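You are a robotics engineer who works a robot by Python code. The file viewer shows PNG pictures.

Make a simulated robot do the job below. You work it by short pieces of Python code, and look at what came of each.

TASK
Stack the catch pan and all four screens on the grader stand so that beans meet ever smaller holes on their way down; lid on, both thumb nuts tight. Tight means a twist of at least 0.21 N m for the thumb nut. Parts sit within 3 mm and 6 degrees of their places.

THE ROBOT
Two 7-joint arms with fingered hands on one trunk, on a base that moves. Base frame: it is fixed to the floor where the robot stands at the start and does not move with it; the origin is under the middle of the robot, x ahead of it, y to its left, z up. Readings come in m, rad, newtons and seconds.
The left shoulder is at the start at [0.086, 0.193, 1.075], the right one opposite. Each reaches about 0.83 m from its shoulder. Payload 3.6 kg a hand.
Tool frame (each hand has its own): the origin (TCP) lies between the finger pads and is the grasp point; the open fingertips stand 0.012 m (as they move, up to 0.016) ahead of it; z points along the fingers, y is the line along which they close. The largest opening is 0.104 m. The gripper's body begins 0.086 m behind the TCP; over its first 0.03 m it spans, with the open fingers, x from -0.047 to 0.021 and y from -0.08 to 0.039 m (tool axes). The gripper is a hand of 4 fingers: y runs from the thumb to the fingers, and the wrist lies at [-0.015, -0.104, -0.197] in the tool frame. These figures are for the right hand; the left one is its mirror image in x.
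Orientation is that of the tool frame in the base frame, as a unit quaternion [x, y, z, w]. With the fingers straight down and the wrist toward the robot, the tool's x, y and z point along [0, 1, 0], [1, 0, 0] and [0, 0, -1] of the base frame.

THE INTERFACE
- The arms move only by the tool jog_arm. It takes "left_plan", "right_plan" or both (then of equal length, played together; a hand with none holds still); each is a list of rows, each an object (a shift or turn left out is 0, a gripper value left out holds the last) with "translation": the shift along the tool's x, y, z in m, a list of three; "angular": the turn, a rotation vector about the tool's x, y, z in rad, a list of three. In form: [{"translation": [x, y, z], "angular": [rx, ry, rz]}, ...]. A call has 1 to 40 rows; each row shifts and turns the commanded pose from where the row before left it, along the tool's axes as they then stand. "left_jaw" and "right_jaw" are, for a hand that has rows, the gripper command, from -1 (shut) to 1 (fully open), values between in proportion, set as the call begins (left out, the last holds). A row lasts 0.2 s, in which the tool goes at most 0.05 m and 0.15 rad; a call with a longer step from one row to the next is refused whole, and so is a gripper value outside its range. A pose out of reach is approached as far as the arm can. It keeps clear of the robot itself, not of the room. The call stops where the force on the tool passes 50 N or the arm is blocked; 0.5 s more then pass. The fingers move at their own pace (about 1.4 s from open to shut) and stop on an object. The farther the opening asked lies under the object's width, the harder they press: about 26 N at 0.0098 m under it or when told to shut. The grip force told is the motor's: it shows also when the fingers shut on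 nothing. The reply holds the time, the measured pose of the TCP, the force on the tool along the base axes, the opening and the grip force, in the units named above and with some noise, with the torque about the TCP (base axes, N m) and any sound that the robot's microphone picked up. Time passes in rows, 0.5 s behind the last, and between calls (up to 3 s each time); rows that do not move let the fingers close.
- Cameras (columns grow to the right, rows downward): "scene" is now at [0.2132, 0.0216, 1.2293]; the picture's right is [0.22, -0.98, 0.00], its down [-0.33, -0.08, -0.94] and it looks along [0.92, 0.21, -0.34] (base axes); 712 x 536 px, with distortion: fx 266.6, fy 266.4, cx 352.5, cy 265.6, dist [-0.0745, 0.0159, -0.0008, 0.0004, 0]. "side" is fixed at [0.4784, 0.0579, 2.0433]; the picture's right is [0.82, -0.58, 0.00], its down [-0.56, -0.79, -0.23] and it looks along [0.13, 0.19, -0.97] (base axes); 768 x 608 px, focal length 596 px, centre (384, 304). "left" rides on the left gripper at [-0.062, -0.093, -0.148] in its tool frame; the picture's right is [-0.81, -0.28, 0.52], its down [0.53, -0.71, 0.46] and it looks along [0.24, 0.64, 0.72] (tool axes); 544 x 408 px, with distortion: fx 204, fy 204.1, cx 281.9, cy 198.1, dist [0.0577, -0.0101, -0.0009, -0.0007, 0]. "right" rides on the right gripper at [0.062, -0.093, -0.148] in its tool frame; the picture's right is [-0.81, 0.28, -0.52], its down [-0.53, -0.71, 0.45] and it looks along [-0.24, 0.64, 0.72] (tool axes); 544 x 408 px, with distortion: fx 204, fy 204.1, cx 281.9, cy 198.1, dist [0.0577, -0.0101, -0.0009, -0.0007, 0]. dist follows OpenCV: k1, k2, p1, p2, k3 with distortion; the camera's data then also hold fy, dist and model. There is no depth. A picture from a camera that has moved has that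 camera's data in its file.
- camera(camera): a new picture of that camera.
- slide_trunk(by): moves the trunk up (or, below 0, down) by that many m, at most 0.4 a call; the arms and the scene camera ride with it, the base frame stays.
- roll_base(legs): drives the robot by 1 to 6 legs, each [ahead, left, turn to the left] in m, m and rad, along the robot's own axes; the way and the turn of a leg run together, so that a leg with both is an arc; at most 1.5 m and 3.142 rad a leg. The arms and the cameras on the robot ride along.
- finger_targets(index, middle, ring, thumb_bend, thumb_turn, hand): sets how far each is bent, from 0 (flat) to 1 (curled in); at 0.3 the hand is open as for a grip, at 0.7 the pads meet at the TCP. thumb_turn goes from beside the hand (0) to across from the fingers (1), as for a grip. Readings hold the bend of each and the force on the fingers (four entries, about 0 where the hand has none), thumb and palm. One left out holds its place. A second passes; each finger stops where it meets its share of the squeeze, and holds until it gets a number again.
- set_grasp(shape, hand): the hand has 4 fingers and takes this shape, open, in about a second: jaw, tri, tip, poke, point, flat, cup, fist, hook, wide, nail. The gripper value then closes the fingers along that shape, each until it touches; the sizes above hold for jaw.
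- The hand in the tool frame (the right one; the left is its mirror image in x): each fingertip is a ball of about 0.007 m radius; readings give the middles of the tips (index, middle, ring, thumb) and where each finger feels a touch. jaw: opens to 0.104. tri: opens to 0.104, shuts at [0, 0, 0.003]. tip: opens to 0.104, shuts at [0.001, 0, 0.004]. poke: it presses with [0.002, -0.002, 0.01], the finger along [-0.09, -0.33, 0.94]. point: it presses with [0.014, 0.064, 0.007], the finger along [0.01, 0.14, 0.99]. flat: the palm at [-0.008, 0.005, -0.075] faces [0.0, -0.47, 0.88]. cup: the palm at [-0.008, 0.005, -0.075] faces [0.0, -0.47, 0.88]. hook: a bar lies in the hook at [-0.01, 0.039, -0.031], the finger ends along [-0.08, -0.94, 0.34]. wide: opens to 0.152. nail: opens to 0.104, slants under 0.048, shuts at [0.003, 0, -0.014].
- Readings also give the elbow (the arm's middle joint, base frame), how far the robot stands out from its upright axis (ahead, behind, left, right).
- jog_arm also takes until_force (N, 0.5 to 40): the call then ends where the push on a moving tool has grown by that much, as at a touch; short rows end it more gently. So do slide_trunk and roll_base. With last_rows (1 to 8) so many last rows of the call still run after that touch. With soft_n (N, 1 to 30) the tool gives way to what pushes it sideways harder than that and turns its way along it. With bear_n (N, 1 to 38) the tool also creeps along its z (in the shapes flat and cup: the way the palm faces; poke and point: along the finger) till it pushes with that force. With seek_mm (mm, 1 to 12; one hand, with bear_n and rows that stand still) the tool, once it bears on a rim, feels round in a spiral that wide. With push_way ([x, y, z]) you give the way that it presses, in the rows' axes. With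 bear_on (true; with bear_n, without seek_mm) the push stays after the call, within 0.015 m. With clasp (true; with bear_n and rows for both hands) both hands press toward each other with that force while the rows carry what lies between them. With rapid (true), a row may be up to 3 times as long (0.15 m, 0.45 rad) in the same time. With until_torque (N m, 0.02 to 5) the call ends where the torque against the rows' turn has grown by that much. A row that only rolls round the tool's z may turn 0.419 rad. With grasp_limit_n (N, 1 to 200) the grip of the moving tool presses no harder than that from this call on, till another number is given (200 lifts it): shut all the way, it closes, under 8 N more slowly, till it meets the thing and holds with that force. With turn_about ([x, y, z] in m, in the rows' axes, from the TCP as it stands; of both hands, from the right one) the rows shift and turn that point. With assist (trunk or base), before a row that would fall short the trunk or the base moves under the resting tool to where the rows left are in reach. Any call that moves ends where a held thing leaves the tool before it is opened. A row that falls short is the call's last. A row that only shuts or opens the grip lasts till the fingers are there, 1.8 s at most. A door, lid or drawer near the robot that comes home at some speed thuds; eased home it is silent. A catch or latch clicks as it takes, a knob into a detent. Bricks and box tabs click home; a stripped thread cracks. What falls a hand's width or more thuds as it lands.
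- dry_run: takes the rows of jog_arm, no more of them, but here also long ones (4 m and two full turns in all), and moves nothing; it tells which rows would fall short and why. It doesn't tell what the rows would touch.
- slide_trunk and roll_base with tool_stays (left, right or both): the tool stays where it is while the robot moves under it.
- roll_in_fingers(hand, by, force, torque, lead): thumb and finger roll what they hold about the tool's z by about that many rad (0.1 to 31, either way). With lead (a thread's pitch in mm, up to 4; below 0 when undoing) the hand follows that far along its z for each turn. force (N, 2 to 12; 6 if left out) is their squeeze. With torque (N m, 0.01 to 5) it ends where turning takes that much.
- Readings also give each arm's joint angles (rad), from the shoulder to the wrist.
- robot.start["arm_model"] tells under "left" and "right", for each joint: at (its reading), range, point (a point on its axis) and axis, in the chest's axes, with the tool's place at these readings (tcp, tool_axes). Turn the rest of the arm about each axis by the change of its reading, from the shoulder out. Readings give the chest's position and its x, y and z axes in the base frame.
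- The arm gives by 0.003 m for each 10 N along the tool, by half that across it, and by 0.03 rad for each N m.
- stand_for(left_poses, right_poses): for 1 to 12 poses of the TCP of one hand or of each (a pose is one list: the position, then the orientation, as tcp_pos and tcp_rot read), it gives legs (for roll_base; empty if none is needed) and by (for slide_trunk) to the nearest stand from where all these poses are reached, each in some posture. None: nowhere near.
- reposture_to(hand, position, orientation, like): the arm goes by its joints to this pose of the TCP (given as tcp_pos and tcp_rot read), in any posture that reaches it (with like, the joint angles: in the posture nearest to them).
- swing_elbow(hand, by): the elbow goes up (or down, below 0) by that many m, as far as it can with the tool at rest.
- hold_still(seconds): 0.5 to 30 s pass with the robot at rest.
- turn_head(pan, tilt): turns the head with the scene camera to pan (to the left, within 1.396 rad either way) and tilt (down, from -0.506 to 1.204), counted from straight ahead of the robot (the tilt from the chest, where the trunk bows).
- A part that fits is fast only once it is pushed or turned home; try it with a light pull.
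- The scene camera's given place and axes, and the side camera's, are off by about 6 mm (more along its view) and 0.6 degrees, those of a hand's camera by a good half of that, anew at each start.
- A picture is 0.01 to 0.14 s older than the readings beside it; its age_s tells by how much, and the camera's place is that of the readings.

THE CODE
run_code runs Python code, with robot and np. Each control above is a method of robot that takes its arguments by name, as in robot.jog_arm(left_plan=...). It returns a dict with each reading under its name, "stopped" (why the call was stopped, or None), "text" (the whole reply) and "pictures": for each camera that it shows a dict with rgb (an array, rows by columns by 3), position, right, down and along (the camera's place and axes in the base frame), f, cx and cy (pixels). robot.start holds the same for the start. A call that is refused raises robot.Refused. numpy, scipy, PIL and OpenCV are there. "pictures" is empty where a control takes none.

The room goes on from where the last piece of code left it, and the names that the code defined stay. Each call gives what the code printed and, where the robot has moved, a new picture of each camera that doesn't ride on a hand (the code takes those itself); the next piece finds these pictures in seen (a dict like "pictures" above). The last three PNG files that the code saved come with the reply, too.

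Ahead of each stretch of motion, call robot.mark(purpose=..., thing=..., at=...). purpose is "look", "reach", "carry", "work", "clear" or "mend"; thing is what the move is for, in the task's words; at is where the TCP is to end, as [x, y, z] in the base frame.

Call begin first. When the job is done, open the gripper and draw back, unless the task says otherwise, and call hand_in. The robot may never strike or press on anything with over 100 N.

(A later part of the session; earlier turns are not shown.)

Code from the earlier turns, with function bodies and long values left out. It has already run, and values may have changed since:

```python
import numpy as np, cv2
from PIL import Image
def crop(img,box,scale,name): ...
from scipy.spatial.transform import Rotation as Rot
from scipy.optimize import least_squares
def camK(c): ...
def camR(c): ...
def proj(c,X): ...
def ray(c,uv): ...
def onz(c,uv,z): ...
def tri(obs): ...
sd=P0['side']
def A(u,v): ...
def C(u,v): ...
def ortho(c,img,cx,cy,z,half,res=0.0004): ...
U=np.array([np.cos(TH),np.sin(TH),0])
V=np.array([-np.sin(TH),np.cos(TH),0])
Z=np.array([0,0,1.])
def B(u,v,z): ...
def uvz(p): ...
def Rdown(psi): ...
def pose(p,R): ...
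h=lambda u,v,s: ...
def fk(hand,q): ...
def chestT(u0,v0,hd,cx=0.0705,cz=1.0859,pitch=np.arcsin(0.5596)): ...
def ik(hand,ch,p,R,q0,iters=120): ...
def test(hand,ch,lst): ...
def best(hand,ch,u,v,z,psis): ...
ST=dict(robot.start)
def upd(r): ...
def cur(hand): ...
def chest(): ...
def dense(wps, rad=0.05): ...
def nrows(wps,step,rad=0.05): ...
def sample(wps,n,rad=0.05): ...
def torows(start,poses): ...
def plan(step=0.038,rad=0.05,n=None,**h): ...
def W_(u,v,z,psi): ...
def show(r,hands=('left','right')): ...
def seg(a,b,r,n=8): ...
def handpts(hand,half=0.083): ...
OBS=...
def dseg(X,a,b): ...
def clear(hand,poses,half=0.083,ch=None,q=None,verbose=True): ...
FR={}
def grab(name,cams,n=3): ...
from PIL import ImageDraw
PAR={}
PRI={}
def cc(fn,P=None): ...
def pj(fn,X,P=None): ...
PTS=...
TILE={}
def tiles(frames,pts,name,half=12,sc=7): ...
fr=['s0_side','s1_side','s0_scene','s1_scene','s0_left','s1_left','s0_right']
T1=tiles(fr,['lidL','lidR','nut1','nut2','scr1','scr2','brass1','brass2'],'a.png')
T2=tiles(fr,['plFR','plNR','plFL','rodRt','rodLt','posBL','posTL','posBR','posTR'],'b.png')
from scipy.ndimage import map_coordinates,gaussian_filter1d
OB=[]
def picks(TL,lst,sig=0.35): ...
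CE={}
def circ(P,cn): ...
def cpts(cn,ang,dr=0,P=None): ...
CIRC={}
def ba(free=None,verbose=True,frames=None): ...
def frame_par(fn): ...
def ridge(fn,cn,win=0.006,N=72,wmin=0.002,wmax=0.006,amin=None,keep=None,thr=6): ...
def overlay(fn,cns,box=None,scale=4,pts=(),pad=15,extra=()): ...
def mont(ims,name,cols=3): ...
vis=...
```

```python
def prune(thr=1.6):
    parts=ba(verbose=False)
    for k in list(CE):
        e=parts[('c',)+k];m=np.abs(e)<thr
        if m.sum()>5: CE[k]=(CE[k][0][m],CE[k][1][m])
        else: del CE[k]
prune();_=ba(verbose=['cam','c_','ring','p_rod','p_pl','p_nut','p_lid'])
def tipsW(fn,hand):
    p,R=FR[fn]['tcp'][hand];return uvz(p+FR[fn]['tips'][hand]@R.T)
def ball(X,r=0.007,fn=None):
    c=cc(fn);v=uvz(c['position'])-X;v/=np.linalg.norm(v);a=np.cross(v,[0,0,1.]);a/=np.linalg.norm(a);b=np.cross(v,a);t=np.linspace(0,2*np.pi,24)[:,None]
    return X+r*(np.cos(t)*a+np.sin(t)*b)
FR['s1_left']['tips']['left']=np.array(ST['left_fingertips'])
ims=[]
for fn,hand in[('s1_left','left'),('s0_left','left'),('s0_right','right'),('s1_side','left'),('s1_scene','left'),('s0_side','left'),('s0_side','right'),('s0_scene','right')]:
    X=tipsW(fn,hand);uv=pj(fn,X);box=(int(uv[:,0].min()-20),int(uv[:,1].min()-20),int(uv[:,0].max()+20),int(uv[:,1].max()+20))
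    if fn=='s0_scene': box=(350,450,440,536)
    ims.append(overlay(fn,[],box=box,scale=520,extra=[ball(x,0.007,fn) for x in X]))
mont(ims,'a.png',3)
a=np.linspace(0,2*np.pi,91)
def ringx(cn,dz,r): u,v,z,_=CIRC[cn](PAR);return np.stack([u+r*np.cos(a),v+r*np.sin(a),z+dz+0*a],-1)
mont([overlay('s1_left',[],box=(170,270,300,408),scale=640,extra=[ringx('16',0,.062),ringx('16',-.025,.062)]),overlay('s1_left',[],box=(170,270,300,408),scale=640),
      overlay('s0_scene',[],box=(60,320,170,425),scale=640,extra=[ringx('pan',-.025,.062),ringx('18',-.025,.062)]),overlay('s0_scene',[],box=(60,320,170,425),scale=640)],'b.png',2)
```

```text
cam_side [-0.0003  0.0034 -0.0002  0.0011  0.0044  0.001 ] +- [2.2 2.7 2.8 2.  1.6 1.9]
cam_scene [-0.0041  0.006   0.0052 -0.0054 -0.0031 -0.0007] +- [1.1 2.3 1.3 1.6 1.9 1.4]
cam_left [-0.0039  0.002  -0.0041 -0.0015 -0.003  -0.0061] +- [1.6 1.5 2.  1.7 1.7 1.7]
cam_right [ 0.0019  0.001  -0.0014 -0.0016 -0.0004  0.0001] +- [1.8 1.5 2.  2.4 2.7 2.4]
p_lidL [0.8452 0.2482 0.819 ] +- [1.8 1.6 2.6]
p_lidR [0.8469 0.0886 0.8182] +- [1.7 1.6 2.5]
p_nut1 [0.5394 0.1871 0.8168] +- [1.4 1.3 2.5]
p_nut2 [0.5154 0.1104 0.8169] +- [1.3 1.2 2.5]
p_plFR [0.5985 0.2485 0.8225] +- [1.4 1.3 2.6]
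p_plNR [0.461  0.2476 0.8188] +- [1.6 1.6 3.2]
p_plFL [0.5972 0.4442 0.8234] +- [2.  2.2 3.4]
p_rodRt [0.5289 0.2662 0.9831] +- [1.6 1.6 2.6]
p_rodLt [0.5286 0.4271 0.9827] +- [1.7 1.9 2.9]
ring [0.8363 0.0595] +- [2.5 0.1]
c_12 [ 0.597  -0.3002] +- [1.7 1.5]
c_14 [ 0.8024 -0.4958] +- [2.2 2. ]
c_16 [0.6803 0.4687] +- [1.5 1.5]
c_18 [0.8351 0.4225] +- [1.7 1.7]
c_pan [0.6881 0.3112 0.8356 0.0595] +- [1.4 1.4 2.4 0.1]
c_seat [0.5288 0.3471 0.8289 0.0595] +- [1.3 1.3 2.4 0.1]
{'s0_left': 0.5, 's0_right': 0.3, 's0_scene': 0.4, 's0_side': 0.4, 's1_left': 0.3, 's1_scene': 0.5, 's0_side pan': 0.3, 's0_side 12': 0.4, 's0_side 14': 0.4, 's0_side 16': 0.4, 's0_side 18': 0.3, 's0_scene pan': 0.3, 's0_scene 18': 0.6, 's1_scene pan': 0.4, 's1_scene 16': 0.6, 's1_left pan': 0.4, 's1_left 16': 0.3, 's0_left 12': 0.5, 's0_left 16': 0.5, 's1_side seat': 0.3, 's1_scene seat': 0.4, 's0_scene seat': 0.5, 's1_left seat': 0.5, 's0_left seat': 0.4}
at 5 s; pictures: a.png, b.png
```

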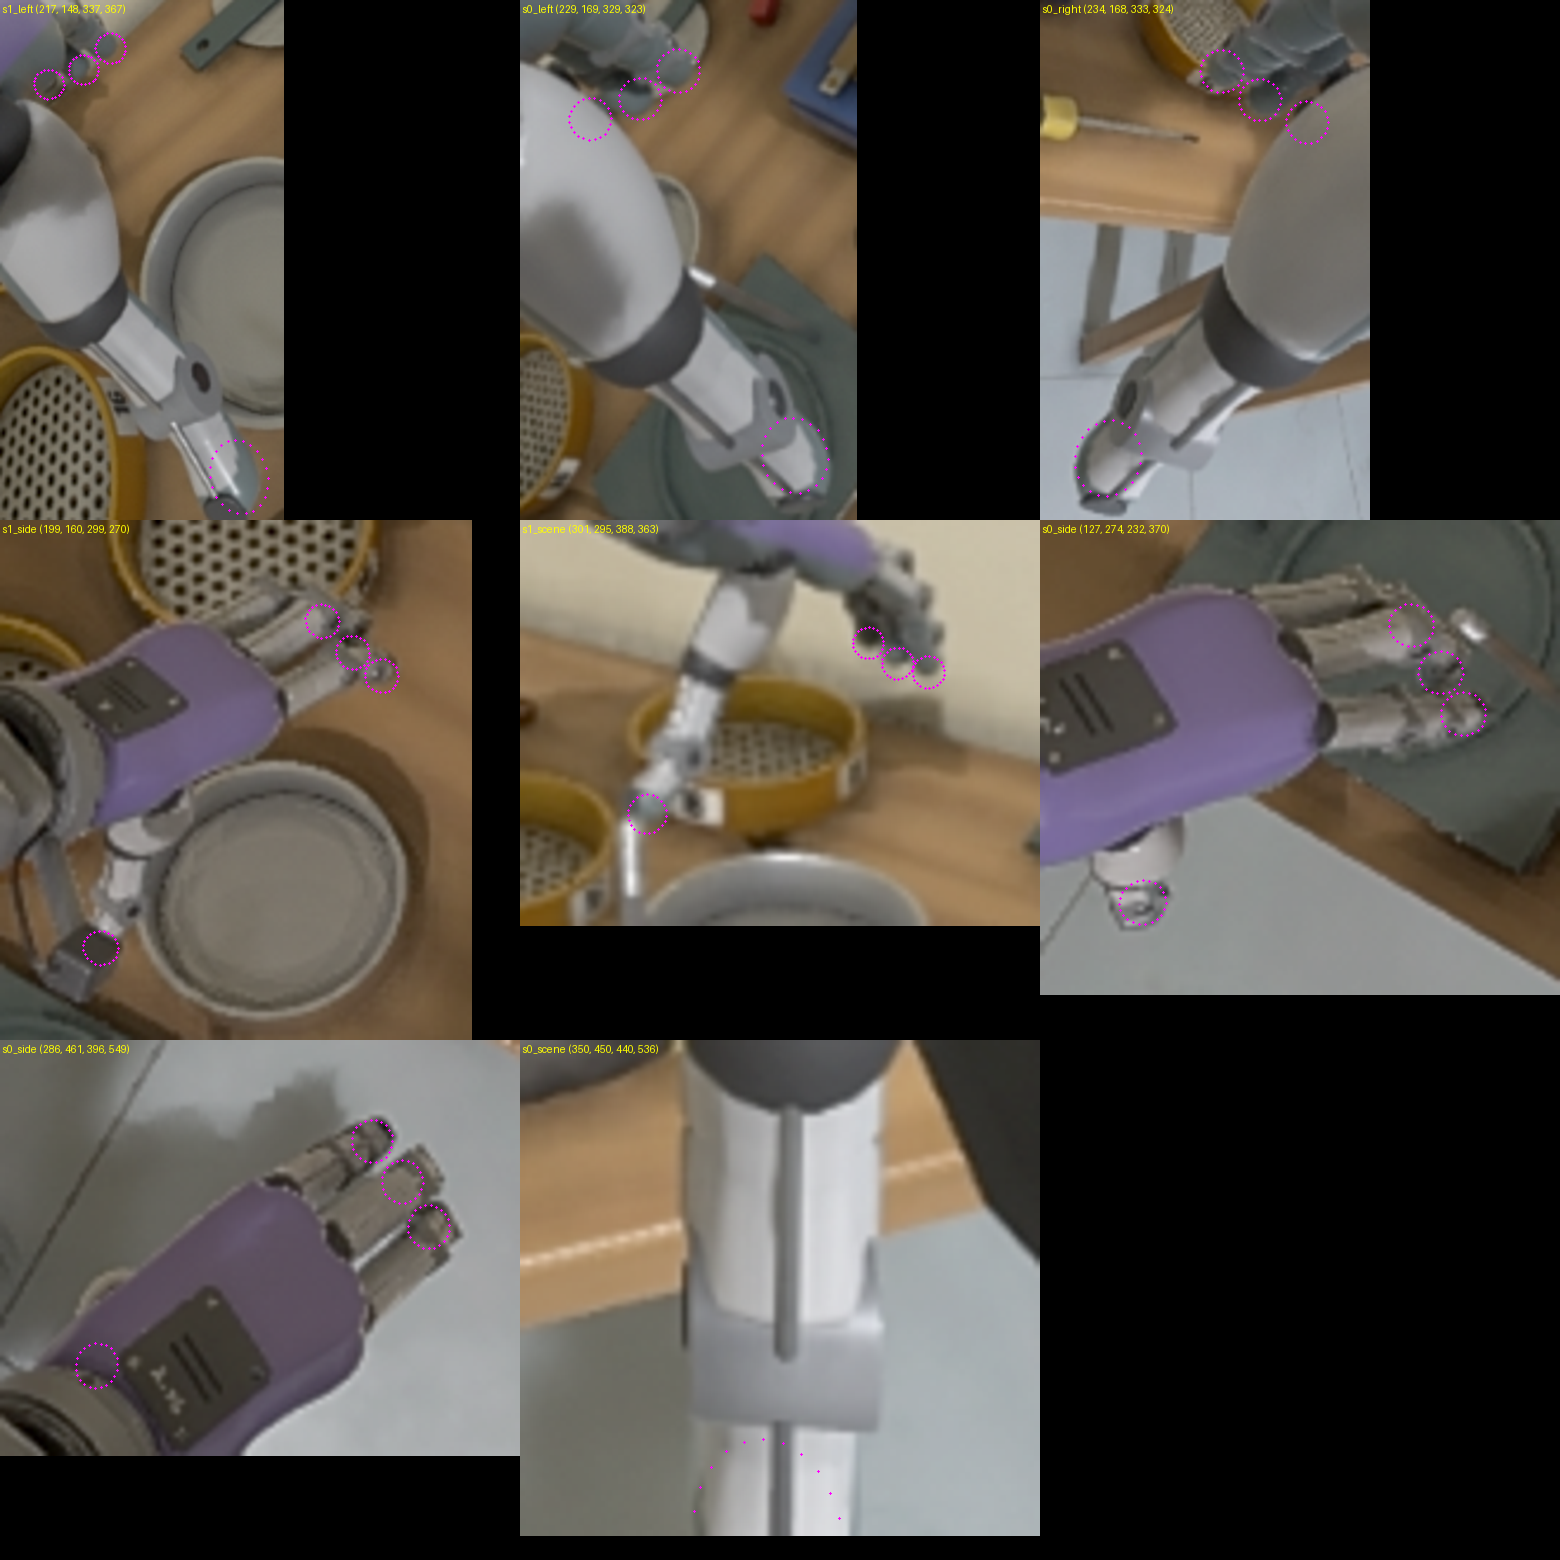

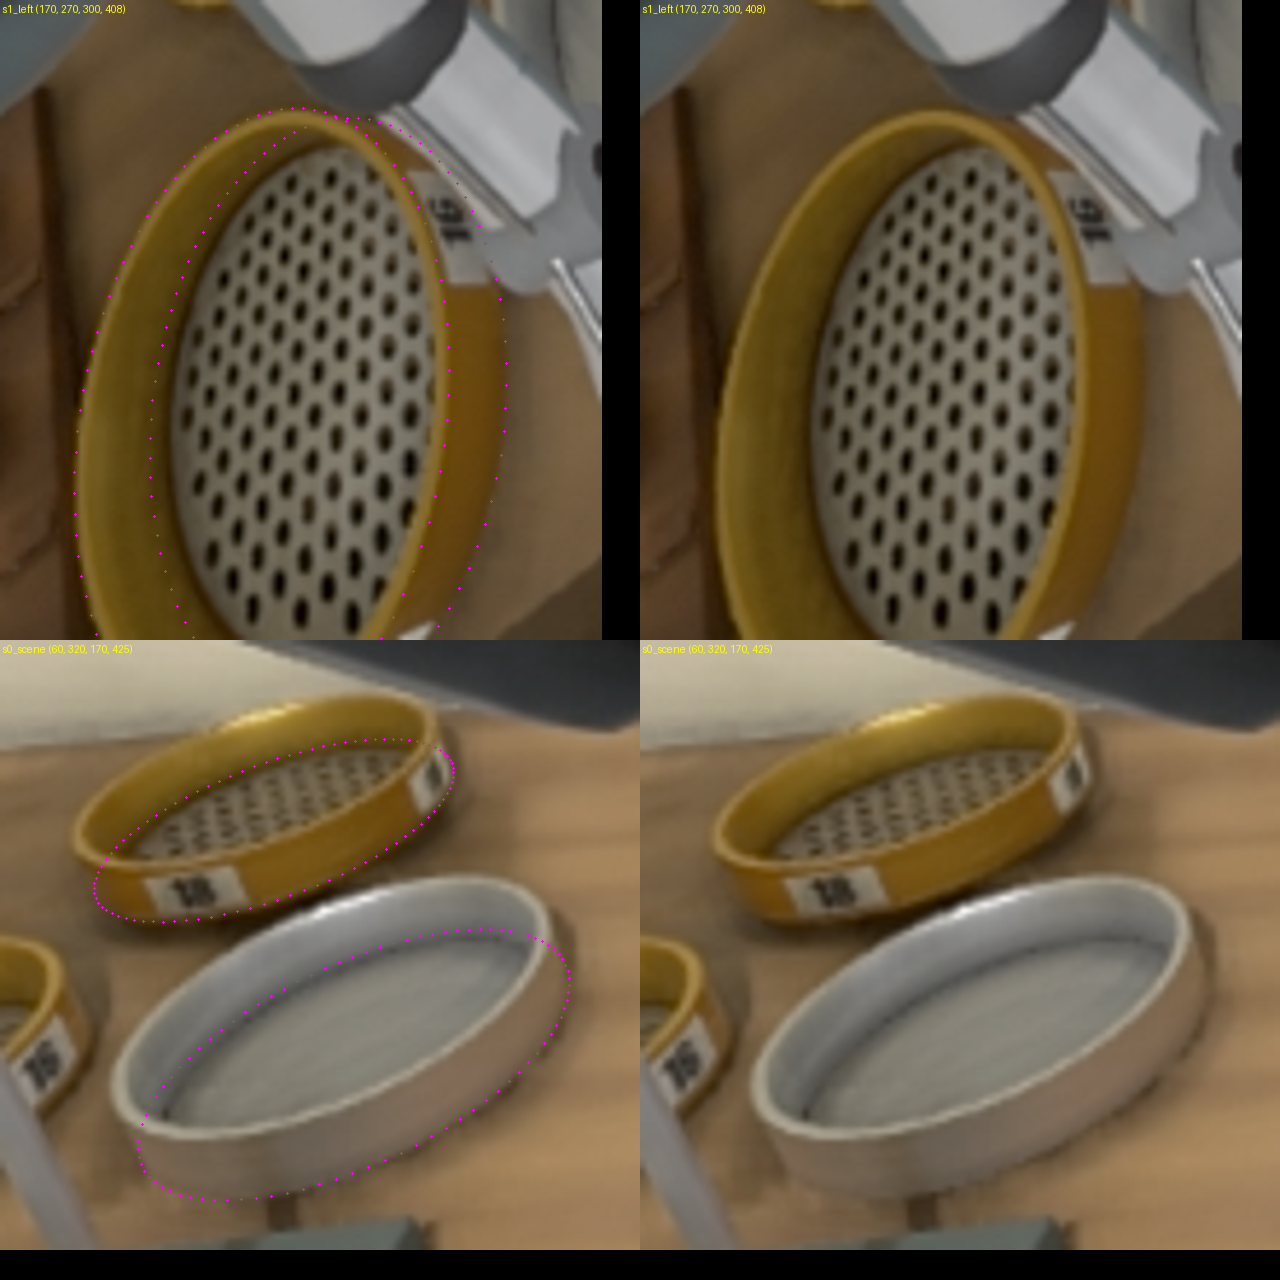

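```python
OBS['rodR']=((.529,.2662,.82),(.529,.2662,.985),.004);OBS['rodL']=((.529,.427,.82),(.529,.427,.985),.004)
def over(hand,c,z,psi,off=None):
    R=Rdown(psi);off=np.array([0.005 if hand=='left' else -0.005,0,0]) if off is None else np.array([off[0],off[1],0])
    return (B(c[0],c[1],z)-R@off,R)
g=over('left',PAR['c_pan'],0.822,-10)
pl,PS=plan(step=0.022,left=[(g[0]+[0,0,0.045],g[1]),g]);clear('left',PS['left'],0.078);print(len(PS['left']))
robot.mark(purpose='reach',thing='catch pan',at=list(g[0]))
r=robot.jog_arm(**pl,left_jaw=0.88);show(r,['left']);print(r['left_fingertips'],uvz(g[0]))
grab('s2',['left','scene','side'])
for c in('left','scene'): frame_par('s2_'+c)
fn='s2_left'
mont([overlay('s2_left',['pan'],box=(130,60,480,408),scale=800,extra=[ball(x,0.007,'s2_left') for x in tipsW('s2_left','left')]),overlay('s2_scene',['pan'],box=(210,260,400,450),scale=800)],'a.png',2)
```

```text
left margin (np.float64(0.98), 0, np.int64(6)) q [-0.1   1.55  0.53  1.52  1.4  -0.78  0.27] elbow [0.31 0.41 1.07] {('rodR', 'hand'): (0.02, 6, 44), ('rodL', 'arm'): (0.02, 6, 2), ('rodR', 'arm'): (0.03, 6, 0)}
7
t 7.3 stopped: None
left uvz [0.6901 0.3044 0.8211] psi -10.2 zax [-0.0018 -0.0009 -1.    ] F [ 0.   0.5 -0.2] M [-0.04  0.02 -0.01] w 0.1431 g 0.0
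   q [-0.202, 1.578, 0.607, 1.501, 1.429, -0.754, 0.265] elbow [0.3157 0.4092 1.0722] ff [0.0, 0.0, 0.0, 0.0, 0.0, 0.1]
["left joints allow a turn about the tool's z of: [1.222, -2.443]"]
[[-0.0056, 0.0785, -0.0094], [0.0107, 0.0789, -0.0107], [0.0283, 0.0793, -0.0133], [-0.0004, -0.0789, -0.0109]] [0.6872 0.3063 0.822 ]
at 7 s; pictures: scene, side, a.png
```

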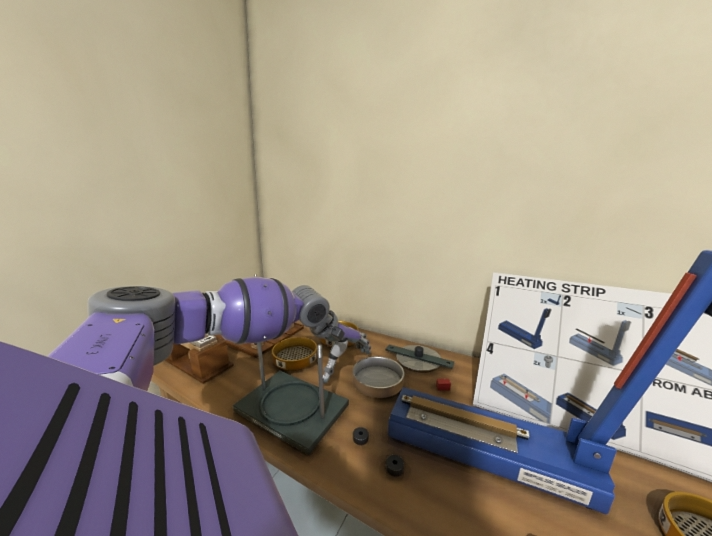

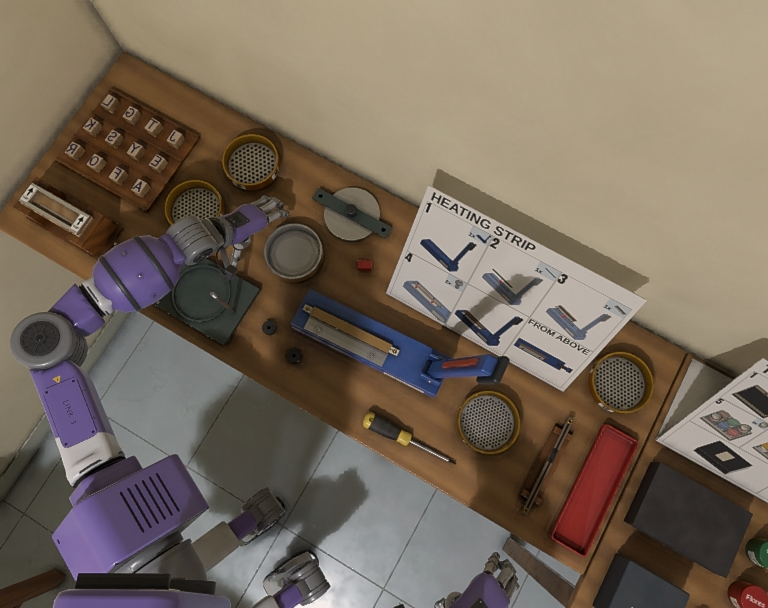

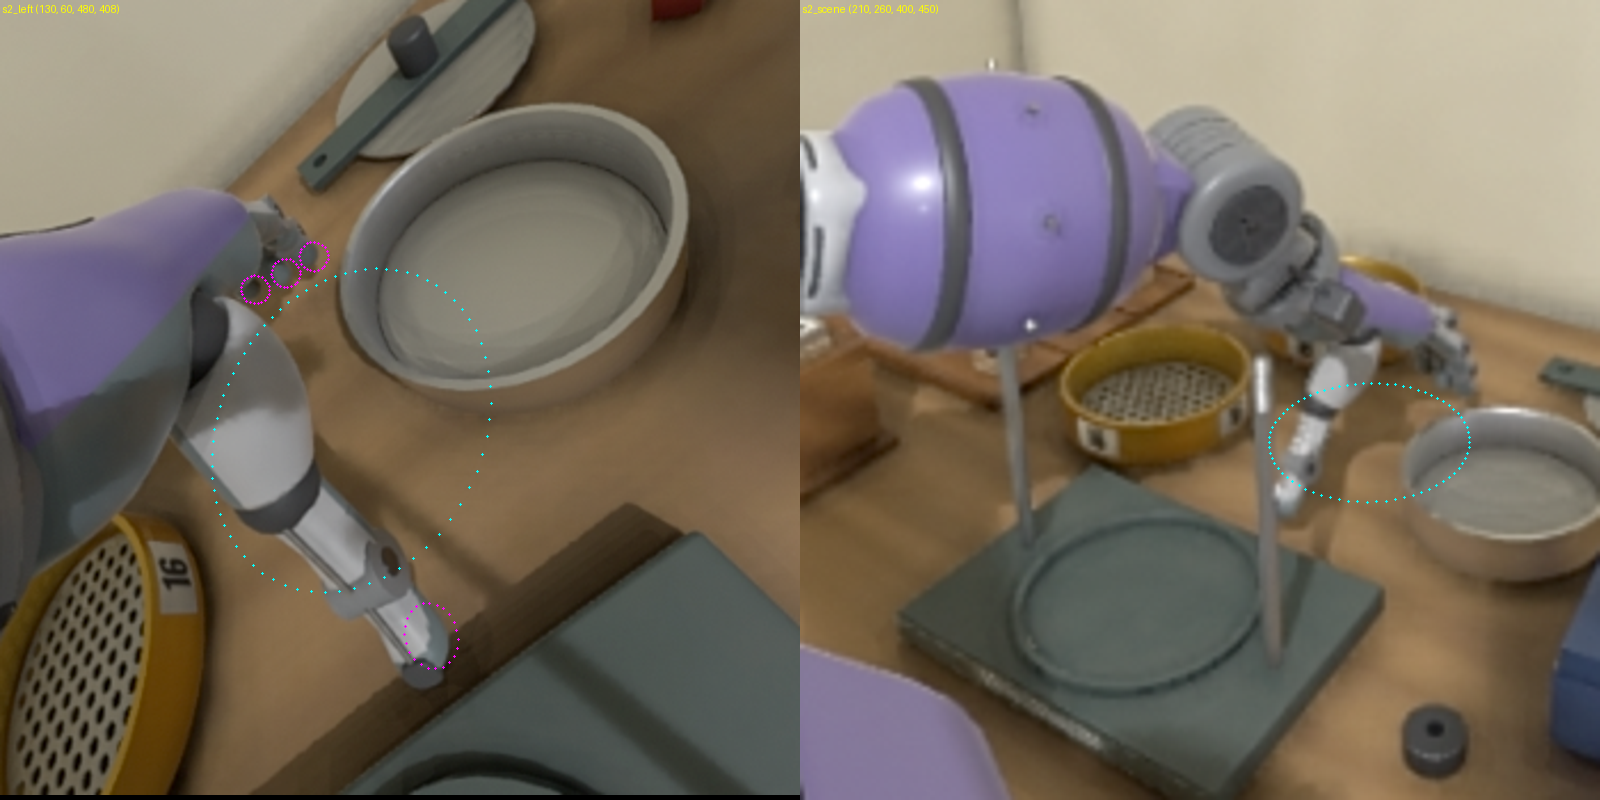

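```python
print(r['text'])
grab('s2b',['left','side'],2)
d=np.abs(FR['s2_side']['rgb'].astype(int)-FR['s1_side']['rgb']).max(2);d2=np.abs(FR['s2b_left']['rgb'].astype(int)-FR['s2_left']['rgb']).max(2);print('still moving?',(d2>25).sum())
Image.fromarray(np.clip(d*4,0,255).astype(np.uint8)).resize((1152,912)).save('b.png')
c0=uvz(onz(cc('s2_side'),(293.5,251),0.8356)[0]);print(c0)
PAR['c_pan2']=np.array([c0[0],c0[1],.8356,.0595]);CIRC['pan2']=lambda P:tuple(P['c_pan2'])
ridge('s2_side','pan2');_=ba(free=['c_pan2'],verbose=False)
for it in range(2):
    for fn,cn in[('s2_side','pan2'),('s2_left','pan2'),('s2_scene','pan2'),('s2_left','16'),('s2_left','seat'),('s2_scene','seat')]: ridge(fn,cn,thr=2.5 if cn=='seat' else 4)
    _=ba(verbose=False)
prune();_=ba(verbose=['cam','c_','ring','p_rod'])
mont([overlay(fn,['pan2'],scale=500) for fn in('s2_side','s2_left','s2_scene')],'a.png')
T1=tiles(['s2_left','s2_scene','s2_side'],['lidL','lidR','nut1','nut2','plFR','rodRt','posBL'],'c.png')
```

```text
time_s: 7.3
left_tcp_pos: [0.5011, 0.5637, 0.8211]
left_tcp_rot: [0.613, 0.79, -0.001, 0.0]
left_contact_force: [-0.2, 0.5, -0.2]
left_moment: [-0.04, 0.0, -0.01]
left_gripper_width: 0.1431
left_grasp_force: 0.0
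left_shape: wide
left_bend: [0.18, 0.19, 0.16, 0.0, 1.0]
left_finger forces: [0.0, 0.0, 0.0, 0.0, 0.0, 0.1]
left_fingertips: [[-0.0056, 0.0785, -0.0094], [0.0107, 0.0789, -0.0107], [0.0283, 0.0793, -0.0133], [-0.0004, -0.0789, -0.0109]]
left_joint angles: [-0.202, 1.578, 0.607, 1.501, 1.429, -0.754, 0.265]
left_elbow: [0.1171, 0.5034, 1.0722]
right_tcp_pos: [0.4602, -0.1993, 1.0005]
right_tcp_rot: [0.708, 0.707, 0.001, 0.0]
right_contact_force: [0.7, 0.1, -1.0]
right_moment: [0.03, -0.01, -0.01]
right_gripper_width: 0.1036
right_grasp_force: 0.1
right_shape: jaw
right_bend: [0.3, 0.3, 0.3, 0.3, 0.97]
right_finger forces: [0.1, 0.1, 0.0, 0.1, 0.0, 0.0]
right_fingertips: [[0.0063, 0.0584, 0.0028], [-0.0107, 0.0592, 0.0046], [-0.0277, 0.0584, 0.0], [0.0, -0.0587, 0.0014]]
right_joint angles: [2.375, 1.145, -1.33, 2.311, -1.808, 1.573, -1.997]
right_elbow: [0.2365, -0.4658, 1.1118]
left joints allow a turn about the tool's z of: [1.222, -2.443]
trunk travel left (down, up): [-0.304, 0.232]
robot x, y, heading: [0.0019, -0.0002, -0.004]
stands out: [0.59, 0.283, 0.621, 0.53]
chest position: [0.07, 0.0001, 1.0871]
chest axes: [[0.8293, 0.0, -0.5588], [0.0, 1.0, 0.0], [0.5588, 0.0, 0.8293]]
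head pan, tilt: [0.951, 0.25]
still moving? 0
[0.7034 0.2249 0.8356]
cam_side [-0.0011  0.0045  0.0002  0.0002  0.0043  0.0014] +- [2.1 2.8 2.7 2.  1.6 1.9]
cam_scene [-0.0044  0.0062  0.0047 -0.0065 -0.0028 -0.0002] +- [1.  2.3 1.3 1.4 1.8 1.3]
cam_left [-0.0036  0.002  -0.0047 -0.0007 -0.0022 -0.0065] +- [1.5 1.5 2.  1.5 1.5 1.6]
cam_right [ 0.0019  0.0011 -0.0018 -0.002  -0.0001  0.0002] +- [1.8 1.5 2.  2.4 2.7 2.3]
p_rodRt [0.5283 0.2664 0.9834] +- [1.5 1.6 2.6]
p_rodLt [0.5279 0.4272 0.9832] +- [1.6 1.9 2.9]
ring [0.8369 0.0595] +- [2.4 0.1]
c_12 [ 0.5966 -0.2995] +- [1.5 1.4]
c_14 [ 0.8019 -0.4949] +- [2.  1.8]
c_16 [0.6797 0.4689] +- [1.3 1.4]
c_18 [0.8344 0.4227] +- [1.5 1.6]
c_pan [0.6875 0.3114 0.8363 0.0595] +- [1.3 1.3 2.4 0.1]
c_seat [0.5283 0.3472 0.8294 0.0595] +- [1.2 1.2 2.4 0.1]
c_pan2 [0.703  0.2275 0.8356 0.0594] +- [1.3 1.3 2.4 0.1]
{'s0_left': 0.4, 's0_right': 0.3, 's0_scene': 0.4, 's0_side': 0.4, 's1_left': 0.3, 's1_scene': 0.5, 's0_side pan': 0.2, 's0_side 12': 0.4, 's0_side 14': 0.3, 's0_side 16': 0.3, 's0_side 18': 0.3, 's0_scene pan': 0.3, 's0_scene 18': 0.5, 's1_scene pan': 0.4, 's1_scene 16': 0.5, 's1_left pan': 0.4, 's1_left 16': 0.3, 's0_left 12': 0.5, 's0_left 16': 0.5, 's1_side seat': 0.3, 's1_scene seat': 0.3, 's0_scene seat': 0.5, 's1_left seat': 0.5, 's0_left seat': 0.4, 's2_side pan2': 0.3, 's2_left pan2': 0.6, 's2_scene pan2': 0.4, 's2_left 16': 0.5, 's2_scene seat': 0.3}
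at 7 s; pictures: b.png, a.png, c.png
```

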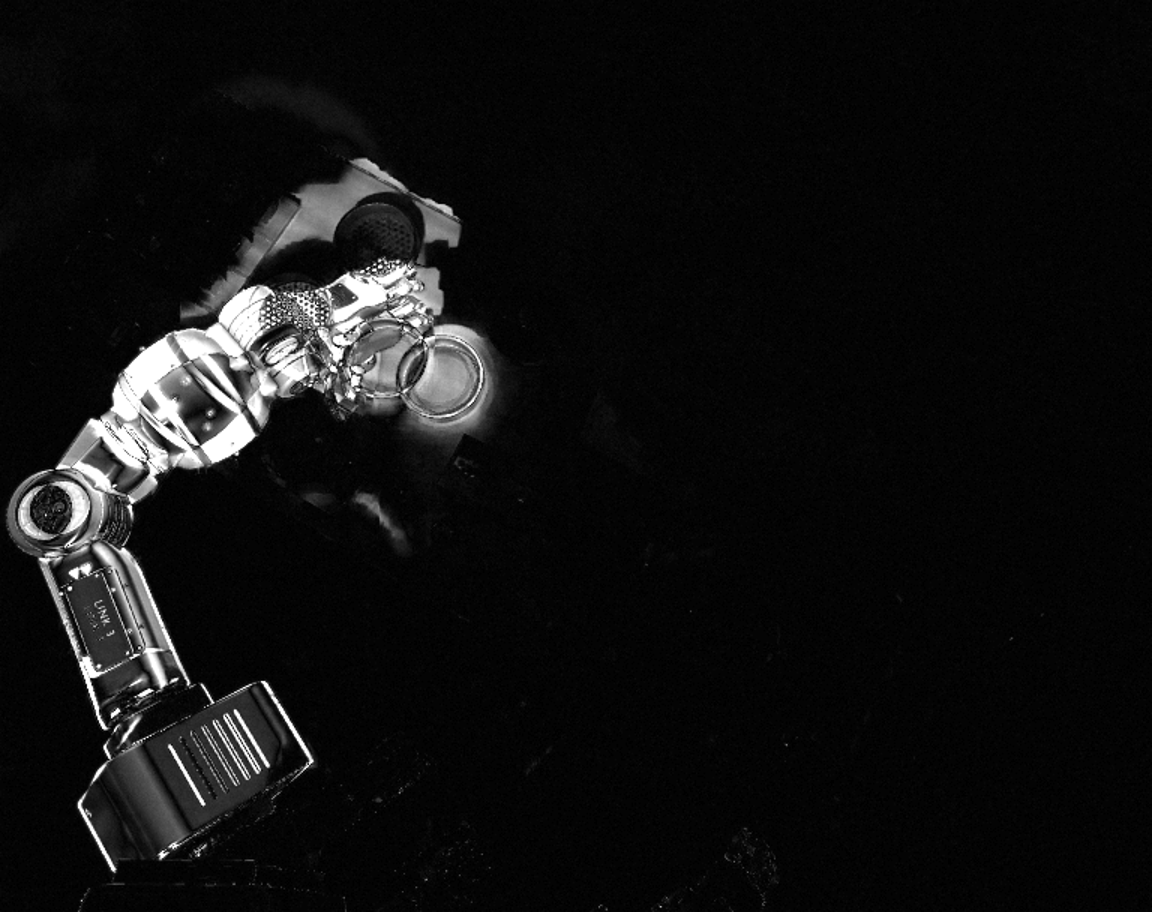

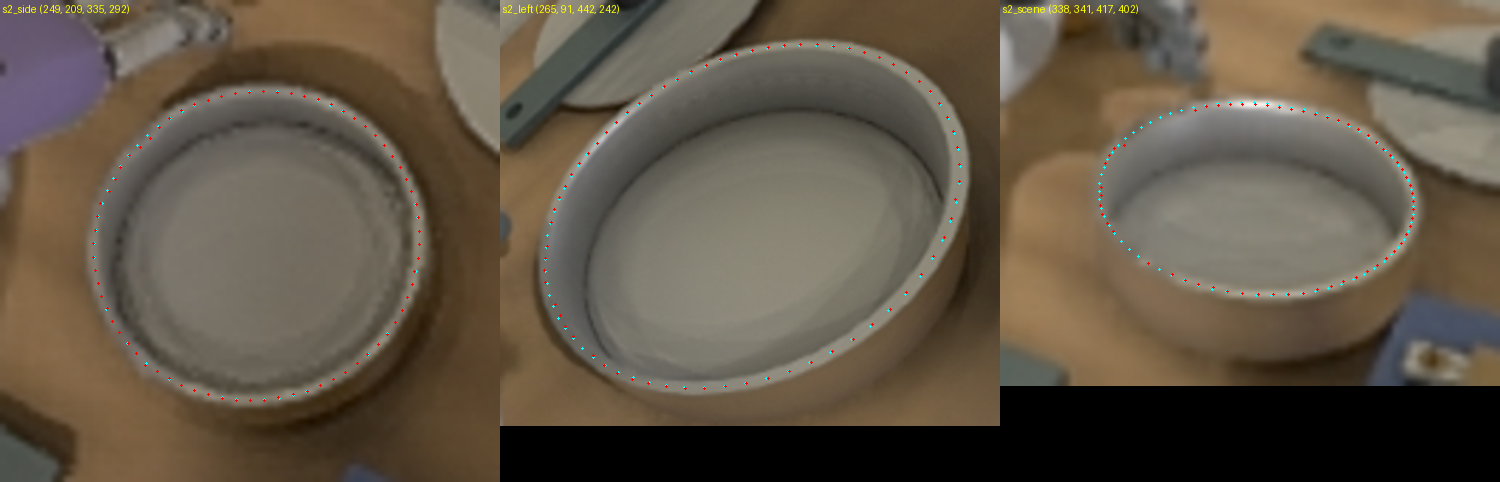

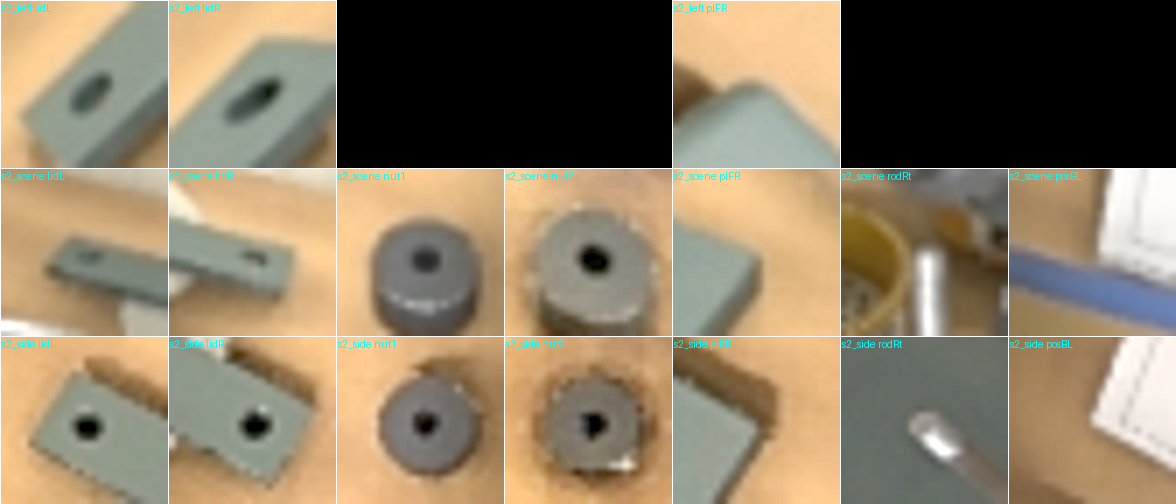

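```python
picks(T1,[(91,93),(253,100),(90,257),(254,260),(425,260),(594,260)],0.25)
_=ba(verbose=False);print(PAR['c_pan2'],PAR['c_seat'],PAR['cam_left'])
for psi in(-35,-45,-55,-65,-75):
    print(psi);clear('left',[over('left',PAR['c_pan2'],z,psi) for z in(0.88,0.85,0.822)],0.079)
```

```text
[0.7032 0.2275 0.836  0.0594] [0.5285 0.3475 0.8291 0.0595] [-0.0037  0.0021 -0.0046 -0.001  -0.002  -0.0062]
-35
left margin (np.float64(0.78), 2, np.int64(2)) q [-0.37  1.79  0.63  1.42  1.96 -0.63 -0.33] elbow [0.36 0.38 1.1 ] {('rodR', 'hand'): (0.036, 2, 44), ('rodR', 'arm'): (0.016, 2, 2), ('rodL', 'arm'): (0.057, 2, 4)}
-45
left margin (np.float64(0.67), 2, np.int64(5)) q [-0.48  1.81  0.73  1.32  2.19 -0.71 -0.69] elbow [0.37 0.37 1.1 ] {('rodR', 'hand'): (0.028, 2, 44), ('rodR', 'arm'): (0.025, 2, 2), ('rodL', 'arm'): (0.051, 2, 4)}
-55
left margin (np.float64(0.51), 2, np.int64(5)) q [-0.59  1.84  0.84  1.21  2.35 -0.83 -0.98] elbow [0.38 0.36 1.1 ] {('rodR', 'hand'): (0.031, 2, 44), ('rodR', 'arm'): (0.031, 2, 3), ('sealbody', 'hand'): (0.049, 2, 0), ('rodL', 'arm'): (0.048, 2, 4)}
-65
left margin (np.float64(0.4), 2, np.int64(5)) q [-0.71  1.89  0.94  1.07  2.46 -0.98 -1.22] elbow [0.39 0.35 1.09] {('rodR', 'hand'): (0.043, 2, 44), ('sealbody', 'hand'): (0.035, 2, 0), ('rodR', 'arm'): (0.034, 2, 4), ('rodL', 'arm'): (0.049, 2, 4)}
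-75
left margin (np.float64(0.33), 0, np.int64(5)) q [-0.81  1.96  1.04  0.92  2.52 -1.14 -1.43] elbow [0.4  0.33 1.08] {('sealbody', 'hand'): (0.022, 2, 0), ('rodR', 'arm'): (0.032, 2, 5), ('rodL', 'arm'): (0.053, 2, 5)}
at 7 s; pictures: none, as the robot has not moved
```

```python
def check_ring(cn,fn='side',name='tmp'):
    grab(name,[fn],1);f=name+'_'+fn
    old=dict(CE);n=ridge(f,cn,thr=4)
    if (f,cn) not in CE: return 0,9
    uv,scl=CE.pop((f,cn));u,v,z,rr=CIRC[cn](PAR);X=uvz(onz(cc(f),uv,z));e=np.hypot(X[:,0]-u,X[:,1]-v)-rr
    return int((np.abs(e)<0.0012).sum()),float(np.median(np.abs(e)))
g=over('left',PAR['c_pan2'],0.822,-50);p,R=cur('left')
pl,PS=plan(step=0.03,rad=0.03,left=[(p+[0,0,0.045],R),(g[0]+[0,0,0.05],g[1]),(g[0]+[0,0,0.028],g[1])]);clear('left',PS['left'],0.079);print(len(PS['left']))
t=robot.dry_run(**pl)['text'];print(t)
assert 'short' not in t
robot.mark(purpose='mend',thing='catch pan',at=list(g[0]))
r=robot.jog_arm(**pl);show(r,['left']);print(uvz(g[0]))
grab('s3',['left']);frame_par('s3_left')
ok=check_ring('pan2','left');print(ok)
if ok[0]>25 and not r['stopped']:
    pl,PS=plan(step=0.012,left=[g]);r=robot.jog_arm(**pl,until_force=6);show(r,['left'])
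    grab('s4',['left','scene']);frame_par('s4_left');frame_par('s4_scene')
    mont([overlay('s3_left',['pan2'],box=(130,60,480,408),scale=700),overlay('s4_left',['pan2'],box=(130,60,480,408),scale=700,extra=[ball(x,0.007,'s4_left') for x in tipsW('s4_left','left')])],'a.png',2)
```

```text
left margin (np.float64(0.65), 10, np.int64(5)) q [-0.45  1.81  0.79  1.28  2.22 -0.83 -0.78] elbow [0.37 0.37 1.11] {('rodR', 'hand'): (0.023, 0, 44), ('rodR', 'arm'): (0.034, 0, 0), ('rodL', 'arm'): (0.025, 0, 2)}
11
every row is in reach
left fingertips at the last pose, as now bent (base frame): [[0.61, 0.457, 0.861], [0.618, 0.472, 0.861], [0.626, 0.487, 0.864], [0.471, 0.529, 0.861]]
t 9.9 stopped: None
left uvz [0.698  0.2263 0.8512] psi -49.9 zax [ 0.0062 -0.0012 -1.    ] F [-0.5  0.2  0.4] M [-0.    0.02  0.  ] w 0.143 g 0.1
   q [-0.382, 1.808, 0.719, 1.295, 2.224, -0.826, -0.777] elbow [0.3627 0.375  1.1052] ff [0.0, 0.0, 0.0, 0.1, 0.0, 0.0]
["left joints allow a turn about the tool's z of: [0.873, -3.142]"]
[0.6993 0.2243 0.822 ]
(39, 0.0008989443923689902)
t 11.6 stopped: None
left uvz [0.6999 0.2228 0.8212] psi -49.6 zax [ 0.  0. -1.] F [-0.1 -0.5 -0.3] M [0.03 0.02 0.01] w 0.143 g 0.0
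   q [-0.483, 1.838, 0.723, 1.269, 2.299, -0.756, -0.836] elbow [0.3705 0.3672 1.101 ] ff [0.1, 0.1, 0.1, 0.0, 0.1, 0.1]
["left joints allow a turn about the tool's z of: [0.698, -0.349]"]
at 12 s; pictures: scene, side, a.png
```

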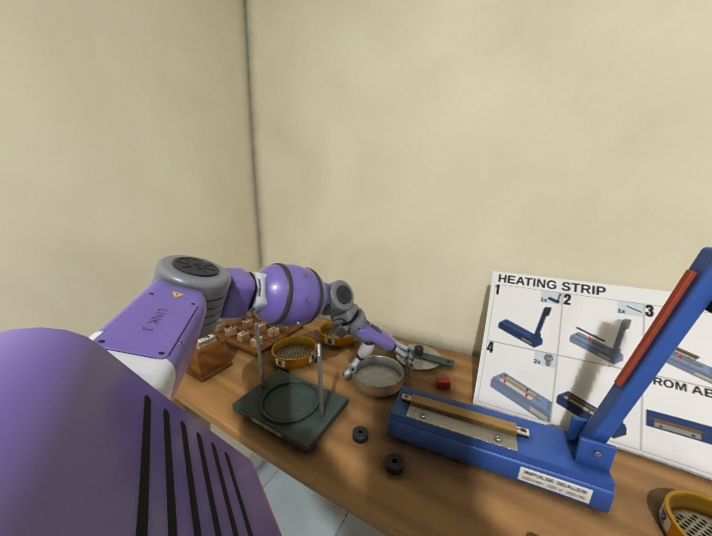

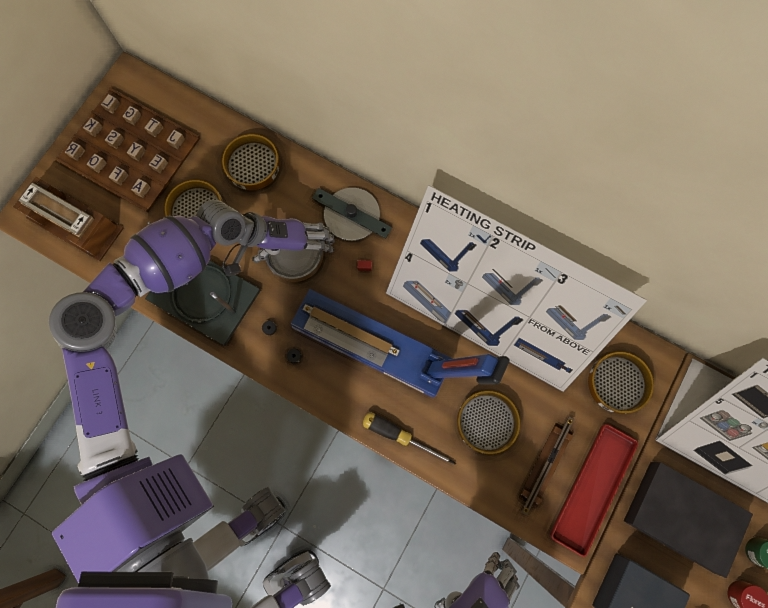

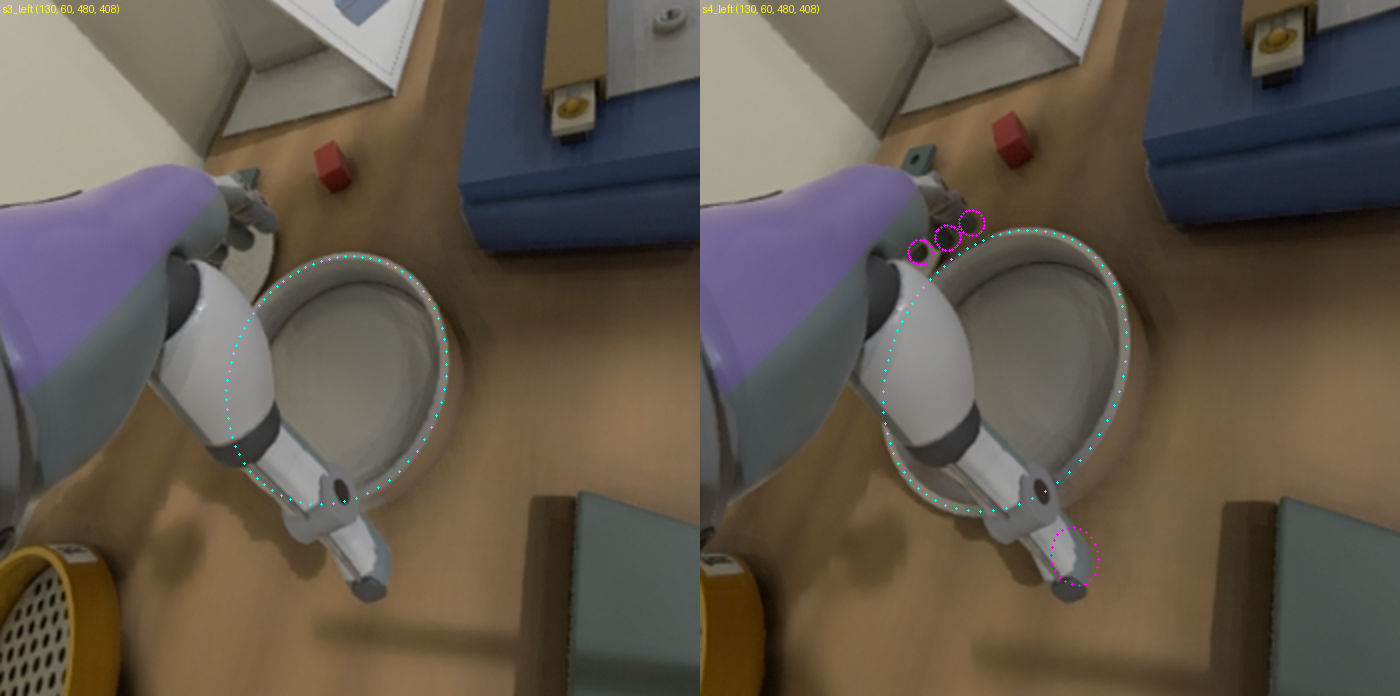

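```python
for fn,cn in[('s3_left','pan2'),('s4_left','pan2'),('s3_left','16')]: print(ridge(fn,cn,win=0.004))
_=ba(verbose=False);prune();_=ba(verbose=['cam','c_','ring','p_rod'])
p,R=cur('left');print('pan in tool',R.T@(B(*PAR['c_pan2'][:3])-p))
ZR={'translation':[0,0,0],'angular':[0,0,0]}
robot.mark(purpose='reach',thing='catch pan',at=list(p))
r=robot.jog_arm(left_plan=[ZR],left_jaw=-1,grasp_limit_n=18);show(r,['left']);print(r['text'][:900])
grab('s5',['left','scene','side']);frame_par('s5_left');frame_par('s5_scene')
mont([overlay('s5_left',['pan2'],box=(130,100,420,390),scale=800,extra=[ball(x,0.007,'s5_left') for x in tipsW('s5_left','left')]),overlay('s5_scene',['pan2'],box=(320,310,440,420),scale=800)],'a.png',2)
```

```text
48
47
1
cam_side [-0.0007  0.0048 -0.0006 -0.0001  0.0039  0.0012] +- [2.  2.6 2.6 2.  1.5 1.7]
cam_scene [-0.0039  0.006   0.0047 -0.0064 -0.0032  0.0002] +- [0.8 2.2 1.  1.4 1.6 1.3]
cam_left [-0.0032  0.0015 -0.0045 -0.0015 -0.0019 -0.0067] +- [1.3 1.2 1.8 1.3 1.4 1.5]
cam_right [ 0.0024  0.0009 -0.0014 -0.0019 -0.0004  0.0003] +- [1.7 1.4 1.9 2.3 2.6 2.3]
p_rodRt [0.5288 0.2659 0.9834] +- [1.2 1.3 2.5]
p_rodLt [0.5285 0.4268 0.983 ] +- [1.4 1.6 2.8]
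ring [0.8366 0.0595] +- [2.3 0.1]
c_12 [ 0.5971 -0.3005] +- [1.1 1. ]
c_14 [ 0.8026 -0.4962] +- [1.5 1.3]
c_16 [0.6805 0.4685] +- [0.9 0.9]
c_18 [0.8353 0.4223] +- [1.  1.1]
c_pan [0.6882 0.311  0.8359 0.0595] +- [0.8 0.8 2.3 0.1]
c_seat [0.5289 0.3467 0.8291 0.0596] +- [0.7 0.7 2.3 0.1]
c_pan2 [0.7036 0.2267 0.836  0.0594] +- [0.8 0.8 2.3 0.1]
{'s0_left': 0.5, 's0_right': 0.3, 's0_scene': 0.5, 's0_side': 0.4, 's1_left': 0.3, 's1_scene': 0.5, 's2_left': 0.5, 's2_scene': 0.3, 's0_side pan': 0.3, 's0_side 12': 0.4, 's0_side 14': 0.3, 's0_side 16': 0.3, 's0_side 18': 0.3, 's0_scene pan': 0.3, 's0_scene 18': 0.5, 's1_scene pan': 0.4, 's1_scene 16': 0.5, 's1_left pan': 0.4, 's1_left 16': 0.3, 's0_left 12': 0.5, 's0_left 16': 0.5, 's1_side seat': 0.3, 's1_scene seat': 0.3, 's0_scene seat': 0.6, 's1_left seat': 0.5, 's0_left seat': 0.4, 's2_side pan2': 0.3, 's2_left pan2': 0.6, 's2_scene pan2': 0.4, 's2_left 16': 0.5, 's2_scene seat': 0.3, 's3_left pan2': 0.4, 's4_left pan2': 0.3}
pan in tool [ 0.0053 -0.0006 -0.0148]
t 13.1 stopped: None
left uvz [0.6993 0.2225 0.822 ] psi -49.6 zax [ 0.002   0.0003 -1.    ] F [-0.1  0.5  2.8] M [ 0.05  0.01 -0.04] w 0.1216 g 18.4
   q [-0.482, 1.838, 0.724, 1.271, 2.297, -0.756, -0.836] elbow [0.3722 0.3681 1.1002] ff [6.3, 2.6, 0.7, 0.0, 10.4, 0.0]
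["left joints allow a turn about the tool's z of: [0.698, -0.349]"]
time_s: 13.1
left_tcp_pos: [0.5436, 0.493, 0.822]
left_tcp_rot: [0.844, 0.537, 0.001, 0.0]
left_contact_force: [-0.3, 0.4, 2.8]
left_mean force: [-0.06, 0.33, 0.4]
left_moment: [0.04, 0.03, -0.04]
left_gripper_width: 0.1216
left_grasp_force: 18.4
left_shape: wide
left_bend: [0.27, 0.27, 0.28, 0.03, 1.0]
left_finger forces: [6.3, 2.6, 0.7, 0.0, 10.4, 0.0]
left_fingertips: [[-0.0057, 0.0648, -0.0006], [0.0106, 0.0653, 0.0011], [0.0269, 0.0615, -0.0003], [-0.0013, -0.0685, -0.0029]]
left_touch: [[-0.007, 0.0588, -0.0101], [0.0099, 0.0601, 0.0015], [0.0261, 0.0554, -0.0035], [0.0001, -0.0623, -0.0099]]
left_joint angles: [-0.482, 1.838, 0.724, 1.271, 2.297, -0.756, -0.836]
left_elbow: [0.1855, 0.4895, 1.1002]
right_tcp_pos: [0.4601, -0.1994, 1.0005]
right_tcp_rot: [0.708, 0.707, 0.001, 0.0]
right_contact_force: [-0.1, -0.1, 0.7]
right_mean force: [0.04, 0.21, -0.11]
right_moment: [0.02, 0.01
at 13 s; pictures: scene, side, a.png
```

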